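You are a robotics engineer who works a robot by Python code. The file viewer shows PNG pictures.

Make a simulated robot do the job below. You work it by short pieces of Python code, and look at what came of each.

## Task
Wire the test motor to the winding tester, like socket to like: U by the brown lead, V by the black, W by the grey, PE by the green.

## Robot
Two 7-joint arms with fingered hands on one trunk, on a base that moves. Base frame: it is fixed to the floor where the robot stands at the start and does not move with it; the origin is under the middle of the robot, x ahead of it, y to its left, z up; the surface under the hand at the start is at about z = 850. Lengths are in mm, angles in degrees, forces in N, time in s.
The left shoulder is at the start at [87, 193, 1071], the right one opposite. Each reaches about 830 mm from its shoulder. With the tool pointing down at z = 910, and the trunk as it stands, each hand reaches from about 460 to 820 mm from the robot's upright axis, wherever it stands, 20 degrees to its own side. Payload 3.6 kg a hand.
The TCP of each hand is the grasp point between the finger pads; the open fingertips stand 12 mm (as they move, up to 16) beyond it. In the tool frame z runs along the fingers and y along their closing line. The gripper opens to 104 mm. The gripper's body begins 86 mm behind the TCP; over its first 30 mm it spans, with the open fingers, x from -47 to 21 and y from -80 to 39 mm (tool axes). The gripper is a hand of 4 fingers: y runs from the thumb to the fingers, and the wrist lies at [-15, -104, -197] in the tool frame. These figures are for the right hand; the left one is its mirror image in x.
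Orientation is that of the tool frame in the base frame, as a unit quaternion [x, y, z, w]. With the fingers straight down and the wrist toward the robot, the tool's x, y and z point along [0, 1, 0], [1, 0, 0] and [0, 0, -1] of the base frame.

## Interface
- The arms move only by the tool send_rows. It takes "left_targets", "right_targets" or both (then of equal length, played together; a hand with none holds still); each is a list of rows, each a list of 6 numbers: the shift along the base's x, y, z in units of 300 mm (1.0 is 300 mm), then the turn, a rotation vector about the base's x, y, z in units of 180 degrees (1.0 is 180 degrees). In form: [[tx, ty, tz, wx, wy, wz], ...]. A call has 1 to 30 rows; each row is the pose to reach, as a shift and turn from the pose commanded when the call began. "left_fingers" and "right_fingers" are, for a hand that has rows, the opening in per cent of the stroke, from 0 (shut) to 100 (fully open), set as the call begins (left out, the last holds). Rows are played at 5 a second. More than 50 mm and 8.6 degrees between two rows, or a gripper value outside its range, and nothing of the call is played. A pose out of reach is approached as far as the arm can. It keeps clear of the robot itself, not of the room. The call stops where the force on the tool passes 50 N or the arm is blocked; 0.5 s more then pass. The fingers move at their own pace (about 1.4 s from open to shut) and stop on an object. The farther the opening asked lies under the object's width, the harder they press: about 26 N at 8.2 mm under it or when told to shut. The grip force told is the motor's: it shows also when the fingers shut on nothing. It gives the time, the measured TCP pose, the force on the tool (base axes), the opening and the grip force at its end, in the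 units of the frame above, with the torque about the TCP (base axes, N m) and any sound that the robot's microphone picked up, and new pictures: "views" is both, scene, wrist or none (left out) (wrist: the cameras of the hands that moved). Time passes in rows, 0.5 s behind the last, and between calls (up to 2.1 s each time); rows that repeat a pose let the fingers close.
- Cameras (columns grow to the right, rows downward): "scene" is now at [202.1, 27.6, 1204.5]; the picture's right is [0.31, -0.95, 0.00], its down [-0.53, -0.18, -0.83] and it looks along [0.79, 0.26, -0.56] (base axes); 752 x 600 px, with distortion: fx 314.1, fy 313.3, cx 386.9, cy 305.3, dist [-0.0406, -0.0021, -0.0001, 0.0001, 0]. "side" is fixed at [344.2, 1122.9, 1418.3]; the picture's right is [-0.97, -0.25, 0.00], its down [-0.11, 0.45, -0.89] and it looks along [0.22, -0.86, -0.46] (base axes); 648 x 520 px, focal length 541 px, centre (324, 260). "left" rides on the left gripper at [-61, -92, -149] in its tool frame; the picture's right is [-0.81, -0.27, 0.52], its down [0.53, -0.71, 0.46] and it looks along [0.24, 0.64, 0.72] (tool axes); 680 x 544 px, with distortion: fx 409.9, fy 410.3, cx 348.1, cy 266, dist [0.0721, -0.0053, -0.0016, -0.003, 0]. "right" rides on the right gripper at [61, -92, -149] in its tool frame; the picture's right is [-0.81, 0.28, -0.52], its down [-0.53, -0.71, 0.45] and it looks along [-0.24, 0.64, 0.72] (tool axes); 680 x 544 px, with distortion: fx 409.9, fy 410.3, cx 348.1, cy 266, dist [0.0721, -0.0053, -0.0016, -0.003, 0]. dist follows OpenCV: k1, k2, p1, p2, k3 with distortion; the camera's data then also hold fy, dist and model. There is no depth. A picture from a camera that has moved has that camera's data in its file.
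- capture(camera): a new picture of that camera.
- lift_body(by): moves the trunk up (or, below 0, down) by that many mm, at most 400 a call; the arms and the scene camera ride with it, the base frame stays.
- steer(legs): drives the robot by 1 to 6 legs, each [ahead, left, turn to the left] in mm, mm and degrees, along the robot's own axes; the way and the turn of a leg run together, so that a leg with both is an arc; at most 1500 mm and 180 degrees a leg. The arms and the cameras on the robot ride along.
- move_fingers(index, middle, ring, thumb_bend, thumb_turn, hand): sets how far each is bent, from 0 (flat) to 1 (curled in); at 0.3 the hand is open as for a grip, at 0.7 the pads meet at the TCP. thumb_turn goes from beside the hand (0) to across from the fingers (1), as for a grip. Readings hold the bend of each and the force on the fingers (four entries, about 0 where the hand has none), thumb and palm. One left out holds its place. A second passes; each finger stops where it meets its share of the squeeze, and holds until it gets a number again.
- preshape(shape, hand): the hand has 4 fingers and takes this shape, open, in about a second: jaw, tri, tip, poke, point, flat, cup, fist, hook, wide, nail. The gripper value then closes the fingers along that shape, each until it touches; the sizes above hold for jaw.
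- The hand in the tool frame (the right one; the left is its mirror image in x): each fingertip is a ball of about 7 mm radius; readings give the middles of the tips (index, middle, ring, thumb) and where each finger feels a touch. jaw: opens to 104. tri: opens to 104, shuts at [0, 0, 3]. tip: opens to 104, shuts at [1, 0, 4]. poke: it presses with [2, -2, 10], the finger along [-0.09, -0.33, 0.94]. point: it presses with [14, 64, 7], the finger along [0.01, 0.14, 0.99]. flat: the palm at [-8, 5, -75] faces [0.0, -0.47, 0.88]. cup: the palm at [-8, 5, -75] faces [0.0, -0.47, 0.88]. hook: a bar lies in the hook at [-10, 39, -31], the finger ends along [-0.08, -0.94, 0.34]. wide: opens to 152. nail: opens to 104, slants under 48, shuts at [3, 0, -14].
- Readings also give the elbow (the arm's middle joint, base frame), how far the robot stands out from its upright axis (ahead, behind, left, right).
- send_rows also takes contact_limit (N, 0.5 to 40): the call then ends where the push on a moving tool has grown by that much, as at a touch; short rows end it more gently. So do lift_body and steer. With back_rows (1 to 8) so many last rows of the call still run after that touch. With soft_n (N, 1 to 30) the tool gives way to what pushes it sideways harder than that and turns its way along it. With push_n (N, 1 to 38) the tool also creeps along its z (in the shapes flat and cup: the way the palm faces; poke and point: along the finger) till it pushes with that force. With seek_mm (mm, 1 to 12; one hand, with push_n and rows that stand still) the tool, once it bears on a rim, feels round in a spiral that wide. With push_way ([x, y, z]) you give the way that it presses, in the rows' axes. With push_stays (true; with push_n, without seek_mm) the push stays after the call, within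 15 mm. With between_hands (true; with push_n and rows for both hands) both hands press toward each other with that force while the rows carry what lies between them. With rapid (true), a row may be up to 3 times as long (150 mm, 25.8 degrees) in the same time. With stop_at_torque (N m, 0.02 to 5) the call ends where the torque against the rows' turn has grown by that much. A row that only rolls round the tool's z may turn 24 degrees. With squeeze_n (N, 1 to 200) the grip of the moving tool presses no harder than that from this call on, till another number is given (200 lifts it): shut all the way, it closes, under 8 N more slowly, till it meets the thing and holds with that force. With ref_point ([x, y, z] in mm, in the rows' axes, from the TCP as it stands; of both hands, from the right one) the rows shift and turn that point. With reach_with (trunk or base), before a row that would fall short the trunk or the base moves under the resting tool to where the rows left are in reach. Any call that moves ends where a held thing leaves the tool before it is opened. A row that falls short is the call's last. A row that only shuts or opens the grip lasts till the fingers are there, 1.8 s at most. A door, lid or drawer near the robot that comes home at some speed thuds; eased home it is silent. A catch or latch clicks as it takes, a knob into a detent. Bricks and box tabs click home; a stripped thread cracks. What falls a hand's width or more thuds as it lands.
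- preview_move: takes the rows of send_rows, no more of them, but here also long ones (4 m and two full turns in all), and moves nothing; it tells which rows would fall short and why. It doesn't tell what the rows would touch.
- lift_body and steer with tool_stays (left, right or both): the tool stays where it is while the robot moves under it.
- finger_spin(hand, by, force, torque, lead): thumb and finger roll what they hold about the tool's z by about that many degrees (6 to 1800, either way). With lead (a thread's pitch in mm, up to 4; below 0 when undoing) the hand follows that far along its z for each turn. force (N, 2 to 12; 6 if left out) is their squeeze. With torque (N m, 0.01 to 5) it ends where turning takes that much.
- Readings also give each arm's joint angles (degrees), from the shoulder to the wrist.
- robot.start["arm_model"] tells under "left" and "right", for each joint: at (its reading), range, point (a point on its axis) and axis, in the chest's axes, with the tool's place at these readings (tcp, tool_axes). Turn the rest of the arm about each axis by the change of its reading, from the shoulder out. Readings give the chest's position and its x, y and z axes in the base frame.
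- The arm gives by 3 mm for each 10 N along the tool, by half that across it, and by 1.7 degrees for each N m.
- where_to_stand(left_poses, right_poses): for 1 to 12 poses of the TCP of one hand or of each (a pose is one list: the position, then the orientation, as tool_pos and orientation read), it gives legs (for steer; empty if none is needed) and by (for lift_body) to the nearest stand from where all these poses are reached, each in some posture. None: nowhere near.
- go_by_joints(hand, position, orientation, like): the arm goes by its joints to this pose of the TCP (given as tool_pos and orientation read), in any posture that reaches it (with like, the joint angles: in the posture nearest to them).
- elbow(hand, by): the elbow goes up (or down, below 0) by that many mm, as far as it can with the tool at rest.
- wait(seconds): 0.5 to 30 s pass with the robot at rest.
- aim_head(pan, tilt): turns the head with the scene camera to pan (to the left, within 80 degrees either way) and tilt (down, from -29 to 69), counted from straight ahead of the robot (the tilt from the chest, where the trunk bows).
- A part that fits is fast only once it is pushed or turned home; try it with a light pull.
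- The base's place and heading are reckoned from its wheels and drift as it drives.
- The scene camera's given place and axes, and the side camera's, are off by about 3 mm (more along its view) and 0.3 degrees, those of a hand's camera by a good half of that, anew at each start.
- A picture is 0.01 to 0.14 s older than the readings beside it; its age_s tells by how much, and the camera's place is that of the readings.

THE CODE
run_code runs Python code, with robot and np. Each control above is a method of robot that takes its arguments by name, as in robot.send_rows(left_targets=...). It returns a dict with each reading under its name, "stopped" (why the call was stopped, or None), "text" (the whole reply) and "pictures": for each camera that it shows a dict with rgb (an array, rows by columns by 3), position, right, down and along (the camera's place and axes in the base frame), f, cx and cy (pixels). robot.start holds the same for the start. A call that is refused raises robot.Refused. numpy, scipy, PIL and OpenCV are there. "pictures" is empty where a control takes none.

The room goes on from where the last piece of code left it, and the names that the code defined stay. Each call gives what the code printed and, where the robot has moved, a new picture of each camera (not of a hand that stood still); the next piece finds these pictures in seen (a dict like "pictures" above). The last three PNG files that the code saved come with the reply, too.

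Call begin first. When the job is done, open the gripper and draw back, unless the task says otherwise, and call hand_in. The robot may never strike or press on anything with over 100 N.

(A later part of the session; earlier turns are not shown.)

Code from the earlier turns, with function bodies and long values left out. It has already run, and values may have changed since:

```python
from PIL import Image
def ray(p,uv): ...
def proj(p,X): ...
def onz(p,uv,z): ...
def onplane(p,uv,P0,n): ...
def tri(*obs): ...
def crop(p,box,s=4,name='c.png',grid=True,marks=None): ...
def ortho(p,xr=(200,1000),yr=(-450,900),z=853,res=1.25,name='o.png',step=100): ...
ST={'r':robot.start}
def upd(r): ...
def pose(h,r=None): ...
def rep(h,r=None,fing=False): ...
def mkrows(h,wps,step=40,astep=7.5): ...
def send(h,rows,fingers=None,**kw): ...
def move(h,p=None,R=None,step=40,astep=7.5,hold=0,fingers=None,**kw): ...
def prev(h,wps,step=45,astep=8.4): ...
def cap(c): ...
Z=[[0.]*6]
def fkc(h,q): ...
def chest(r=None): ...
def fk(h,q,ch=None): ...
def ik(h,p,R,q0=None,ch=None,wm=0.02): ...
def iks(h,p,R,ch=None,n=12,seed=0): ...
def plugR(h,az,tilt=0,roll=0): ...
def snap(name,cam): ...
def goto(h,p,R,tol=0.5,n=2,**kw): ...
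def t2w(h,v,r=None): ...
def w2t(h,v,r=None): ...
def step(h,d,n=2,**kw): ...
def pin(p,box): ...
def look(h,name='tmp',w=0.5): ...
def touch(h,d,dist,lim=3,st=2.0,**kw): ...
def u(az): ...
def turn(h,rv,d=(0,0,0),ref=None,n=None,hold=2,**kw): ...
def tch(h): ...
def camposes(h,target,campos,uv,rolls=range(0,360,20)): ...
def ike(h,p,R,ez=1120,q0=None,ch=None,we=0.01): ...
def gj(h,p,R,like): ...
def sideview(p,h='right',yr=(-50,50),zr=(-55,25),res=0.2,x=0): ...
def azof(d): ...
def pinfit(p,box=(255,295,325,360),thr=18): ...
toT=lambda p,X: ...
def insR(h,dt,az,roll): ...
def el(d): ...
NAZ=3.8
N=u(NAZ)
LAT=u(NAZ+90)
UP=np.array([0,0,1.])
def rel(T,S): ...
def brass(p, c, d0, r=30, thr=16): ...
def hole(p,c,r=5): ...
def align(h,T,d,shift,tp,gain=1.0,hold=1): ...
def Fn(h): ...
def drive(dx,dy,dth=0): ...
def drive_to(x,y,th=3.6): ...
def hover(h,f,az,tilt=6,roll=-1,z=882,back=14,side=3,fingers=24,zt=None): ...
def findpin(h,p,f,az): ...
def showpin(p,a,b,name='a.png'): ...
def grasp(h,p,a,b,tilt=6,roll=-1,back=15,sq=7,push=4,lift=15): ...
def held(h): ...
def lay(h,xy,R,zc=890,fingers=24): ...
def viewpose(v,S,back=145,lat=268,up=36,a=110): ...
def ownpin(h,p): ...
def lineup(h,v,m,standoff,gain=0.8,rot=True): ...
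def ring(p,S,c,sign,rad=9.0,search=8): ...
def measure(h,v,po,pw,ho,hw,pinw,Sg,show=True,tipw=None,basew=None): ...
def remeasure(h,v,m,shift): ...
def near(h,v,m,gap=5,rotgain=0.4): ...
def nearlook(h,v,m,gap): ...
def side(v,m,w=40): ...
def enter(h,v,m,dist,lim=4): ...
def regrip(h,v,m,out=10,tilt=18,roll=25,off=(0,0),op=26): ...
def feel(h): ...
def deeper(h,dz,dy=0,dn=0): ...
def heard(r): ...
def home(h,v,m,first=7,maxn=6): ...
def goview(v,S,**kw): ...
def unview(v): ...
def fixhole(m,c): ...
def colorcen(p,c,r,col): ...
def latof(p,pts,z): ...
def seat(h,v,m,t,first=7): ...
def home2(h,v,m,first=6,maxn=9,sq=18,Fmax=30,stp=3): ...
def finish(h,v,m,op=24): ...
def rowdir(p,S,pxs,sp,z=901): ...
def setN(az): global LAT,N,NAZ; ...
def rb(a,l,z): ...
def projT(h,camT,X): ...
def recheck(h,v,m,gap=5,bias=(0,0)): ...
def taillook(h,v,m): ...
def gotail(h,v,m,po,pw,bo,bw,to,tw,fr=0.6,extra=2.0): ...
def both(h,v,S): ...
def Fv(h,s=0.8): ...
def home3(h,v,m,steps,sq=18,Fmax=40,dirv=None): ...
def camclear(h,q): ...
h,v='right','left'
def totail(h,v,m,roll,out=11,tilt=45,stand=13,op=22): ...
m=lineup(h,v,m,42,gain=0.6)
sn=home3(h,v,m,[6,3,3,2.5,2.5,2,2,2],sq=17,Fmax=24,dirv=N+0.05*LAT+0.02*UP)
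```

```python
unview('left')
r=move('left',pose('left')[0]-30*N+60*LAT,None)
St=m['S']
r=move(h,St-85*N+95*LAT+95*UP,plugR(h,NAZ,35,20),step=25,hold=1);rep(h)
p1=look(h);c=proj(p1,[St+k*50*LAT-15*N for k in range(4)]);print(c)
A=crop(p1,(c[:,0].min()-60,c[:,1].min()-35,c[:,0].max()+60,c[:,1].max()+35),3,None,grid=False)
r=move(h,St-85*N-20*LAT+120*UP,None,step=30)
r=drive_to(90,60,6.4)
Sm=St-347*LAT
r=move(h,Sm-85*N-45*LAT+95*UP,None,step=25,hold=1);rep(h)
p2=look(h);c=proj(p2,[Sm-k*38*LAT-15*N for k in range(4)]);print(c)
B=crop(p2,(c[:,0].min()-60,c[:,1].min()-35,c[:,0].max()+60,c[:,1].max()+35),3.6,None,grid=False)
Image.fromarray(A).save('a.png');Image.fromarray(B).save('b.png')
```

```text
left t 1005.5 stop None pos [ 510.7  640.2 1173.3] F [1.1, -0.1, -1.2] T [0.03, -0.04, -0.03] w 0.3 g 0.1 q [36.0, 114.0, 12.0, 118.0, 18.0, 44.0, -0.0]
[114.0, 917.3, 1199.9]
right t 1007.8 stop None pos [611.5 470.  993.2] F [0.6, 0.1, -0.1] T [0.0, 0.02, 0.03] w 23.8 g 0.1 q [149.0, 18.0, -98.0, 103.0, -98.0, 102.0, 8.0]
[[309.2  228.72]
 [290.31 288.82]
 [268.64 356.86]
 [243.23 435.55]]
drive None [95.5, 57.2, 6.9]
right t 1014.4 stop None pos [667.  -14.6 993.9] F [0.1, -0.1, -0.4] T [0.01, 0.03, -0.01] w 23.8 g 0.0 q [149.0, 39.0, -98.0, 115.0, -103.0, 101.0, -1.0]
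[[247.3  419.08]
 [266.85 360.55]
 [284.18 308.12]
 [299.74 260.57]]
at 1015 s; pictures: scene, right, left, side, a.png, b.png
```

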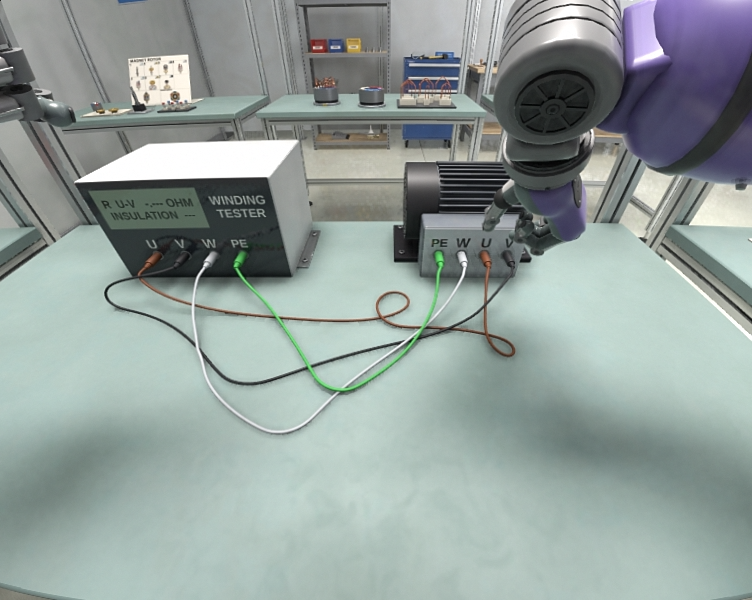

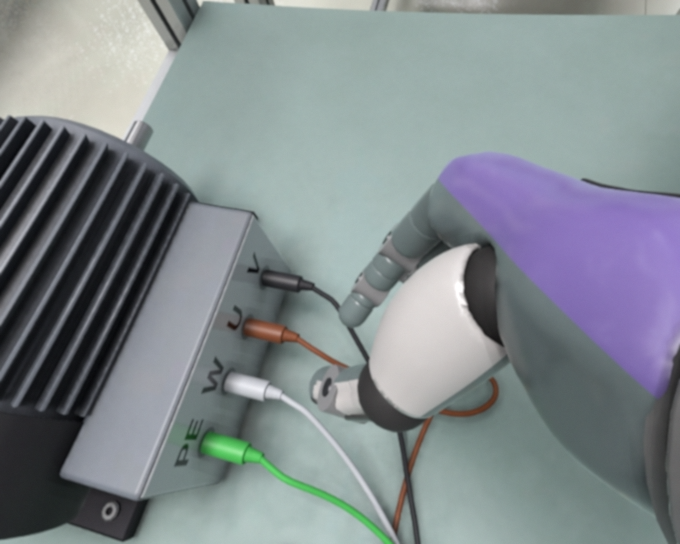

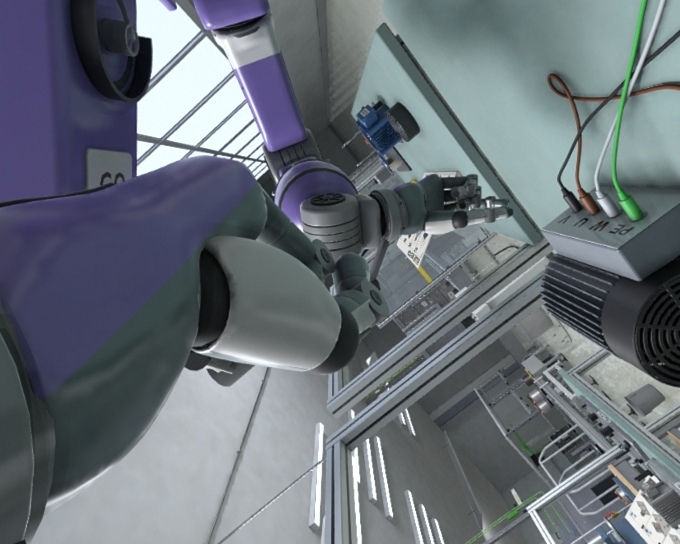

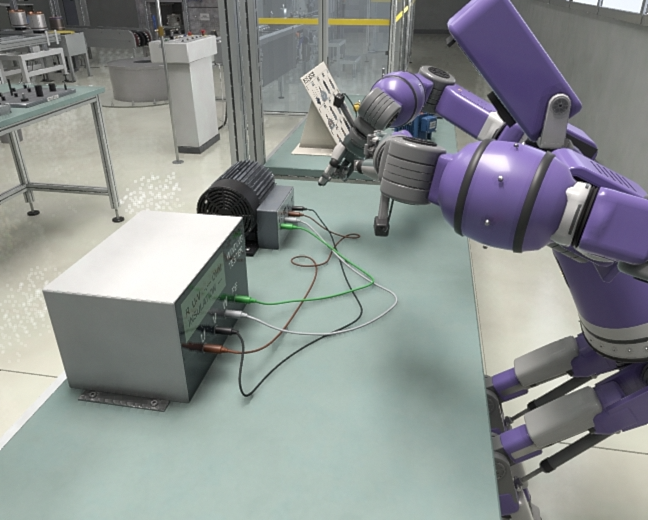

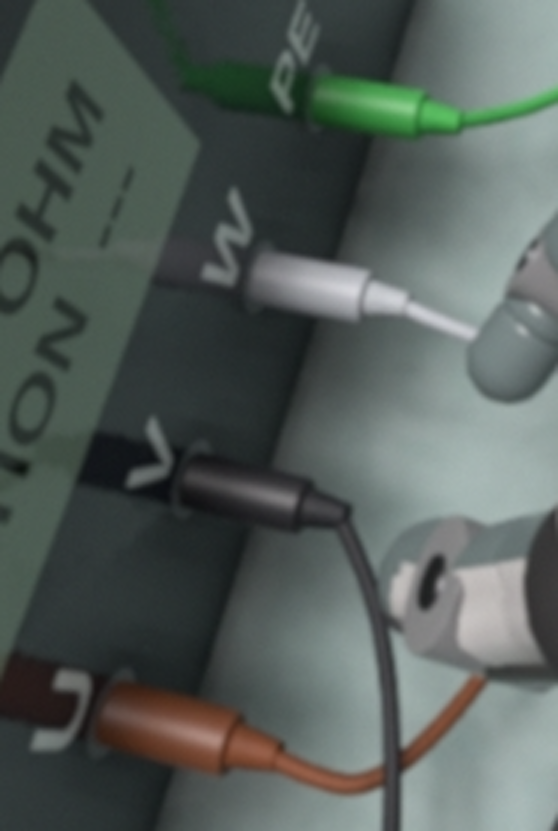

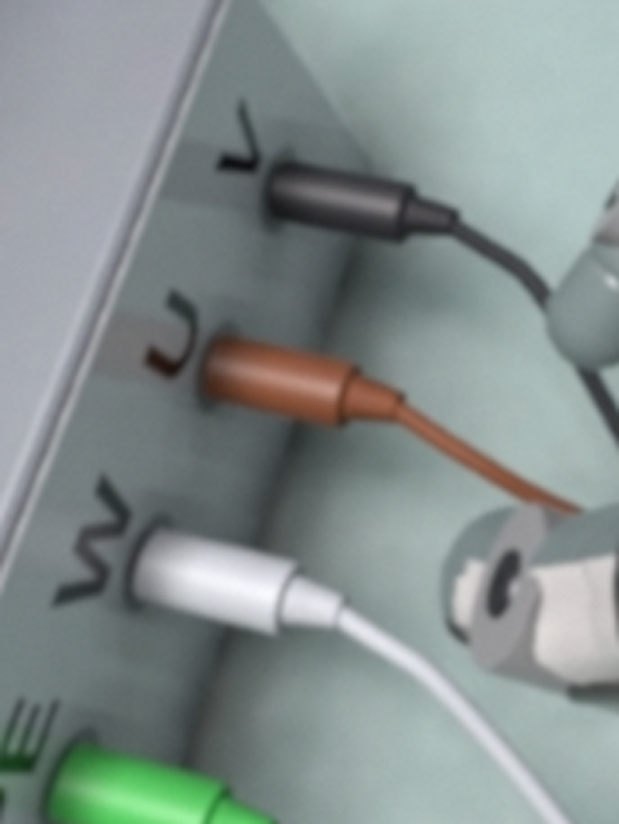

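```python
r=turn(h,[0,0,0],-60*N-70*LAT+40*UP,hold=0);rep(h)
r=drive_to(-150,150,6.9)
for hh in ('left','right'):
    r=upd(robot.preshape(shape='jaw',hand=hh));r=send(hh,Z*8,fingers=100);rep(hh)
r=upd(robot.wait(seconds=2));print(heard(r))
sc=snap('sc','scene');crop(sc,(140,100,560,330),3,'a.png',grid=False)
```

```text
right t 1016.2 stop None pos [ 613.6  -91.1 1034.3] F [-0.7, 0.7, 0.3] T [0.0, -0.04, 0.02] w 23.8 g 0.1 q [155.0, 55.0, -94.0, 127.0, -97.0, 106.0, -6.0]
drive None [-153.1, 148.9, 6.9]
left t 1021.1 stop None pos [ 263.5  418.5 1174.3] F [-0.2, -0.1, -0.6] T [0.04, -0.03, 0.0] w 97.8 g 0.1 q [59.0, 111.0, -10.0, 115.0, 11.0, 54.0, 5.0]
right t 1024.0 stop None pos [ 363.2    1.  1034.3] F [0.1, 0.2, 1.0] T [0.01, -0.01, -0.02] w 95.4 g 0.1 q [155.0, 54.0, -94.0, 127.0, -97.0, 106.0, -6.0]
[]
at 1026 s; pictures: scene, right, left, side, a.png
```

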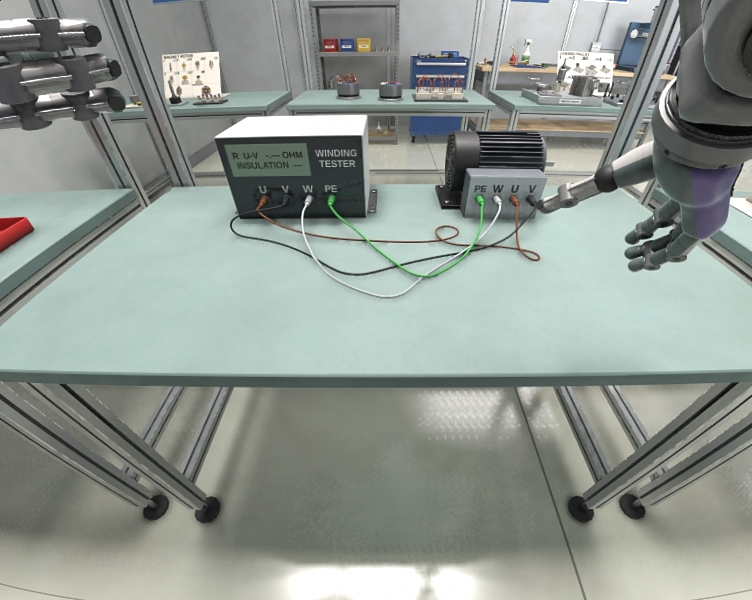

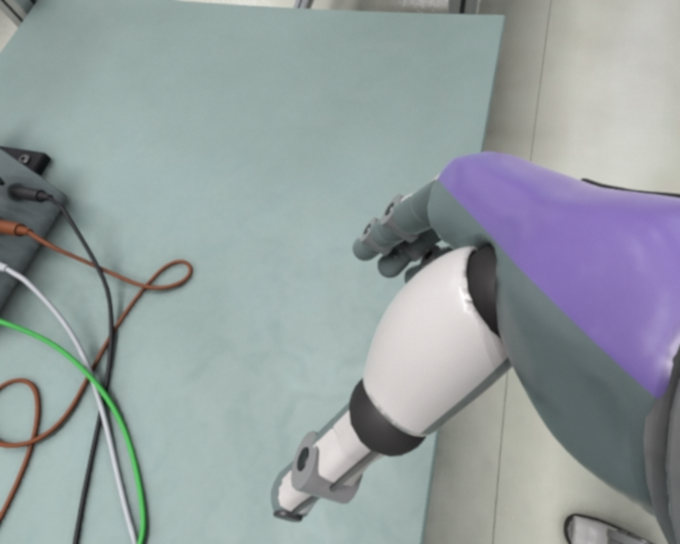

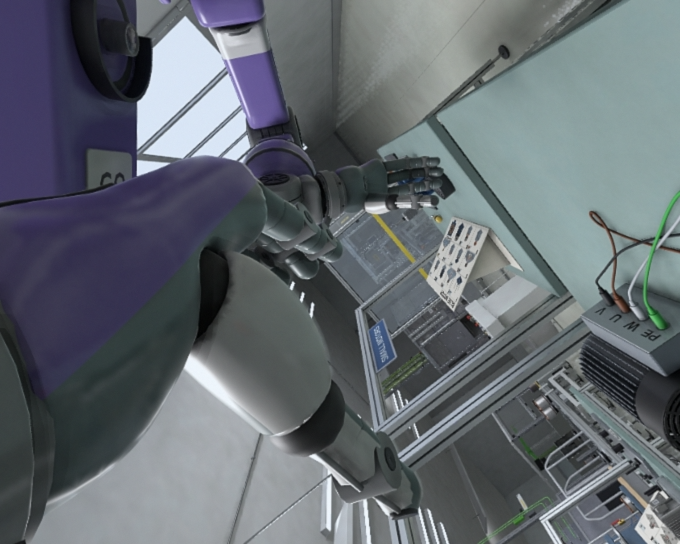

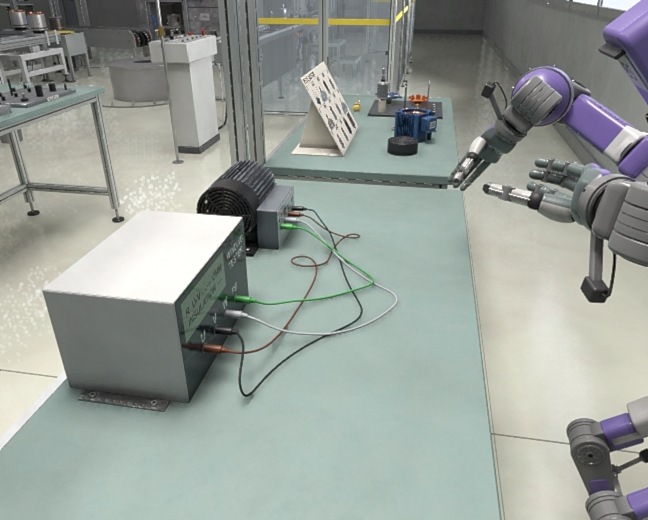

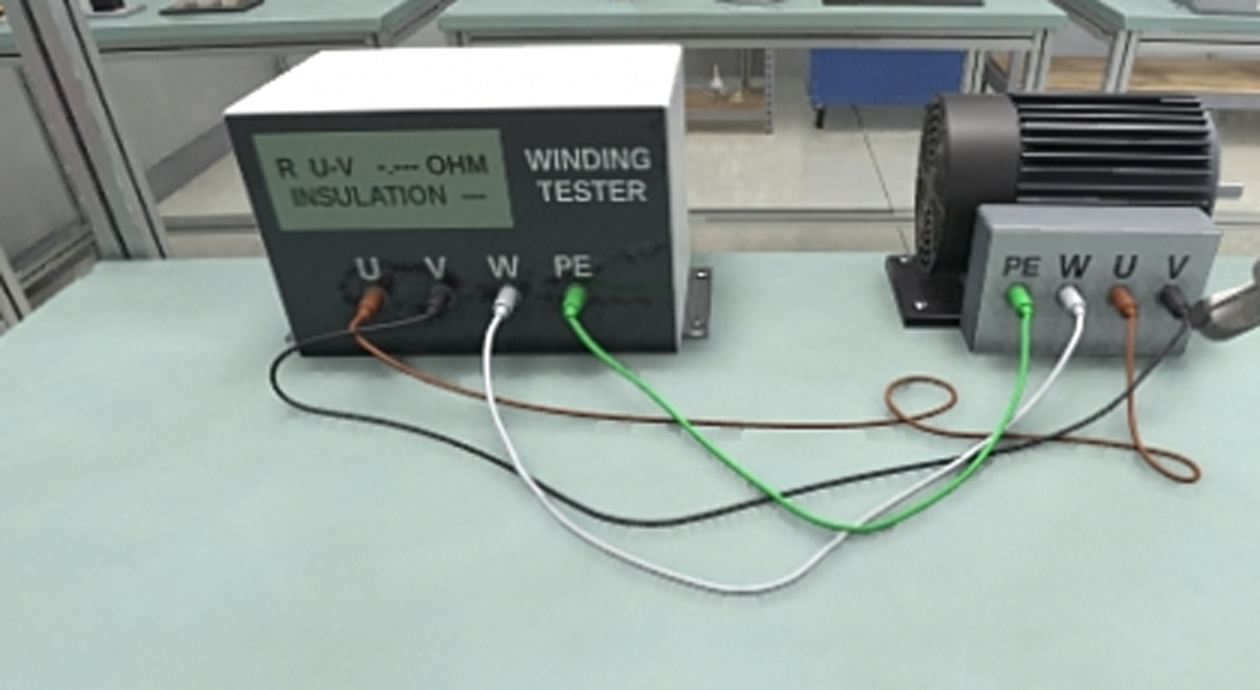

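Request:
hand_in()

```text
Handed in.
```

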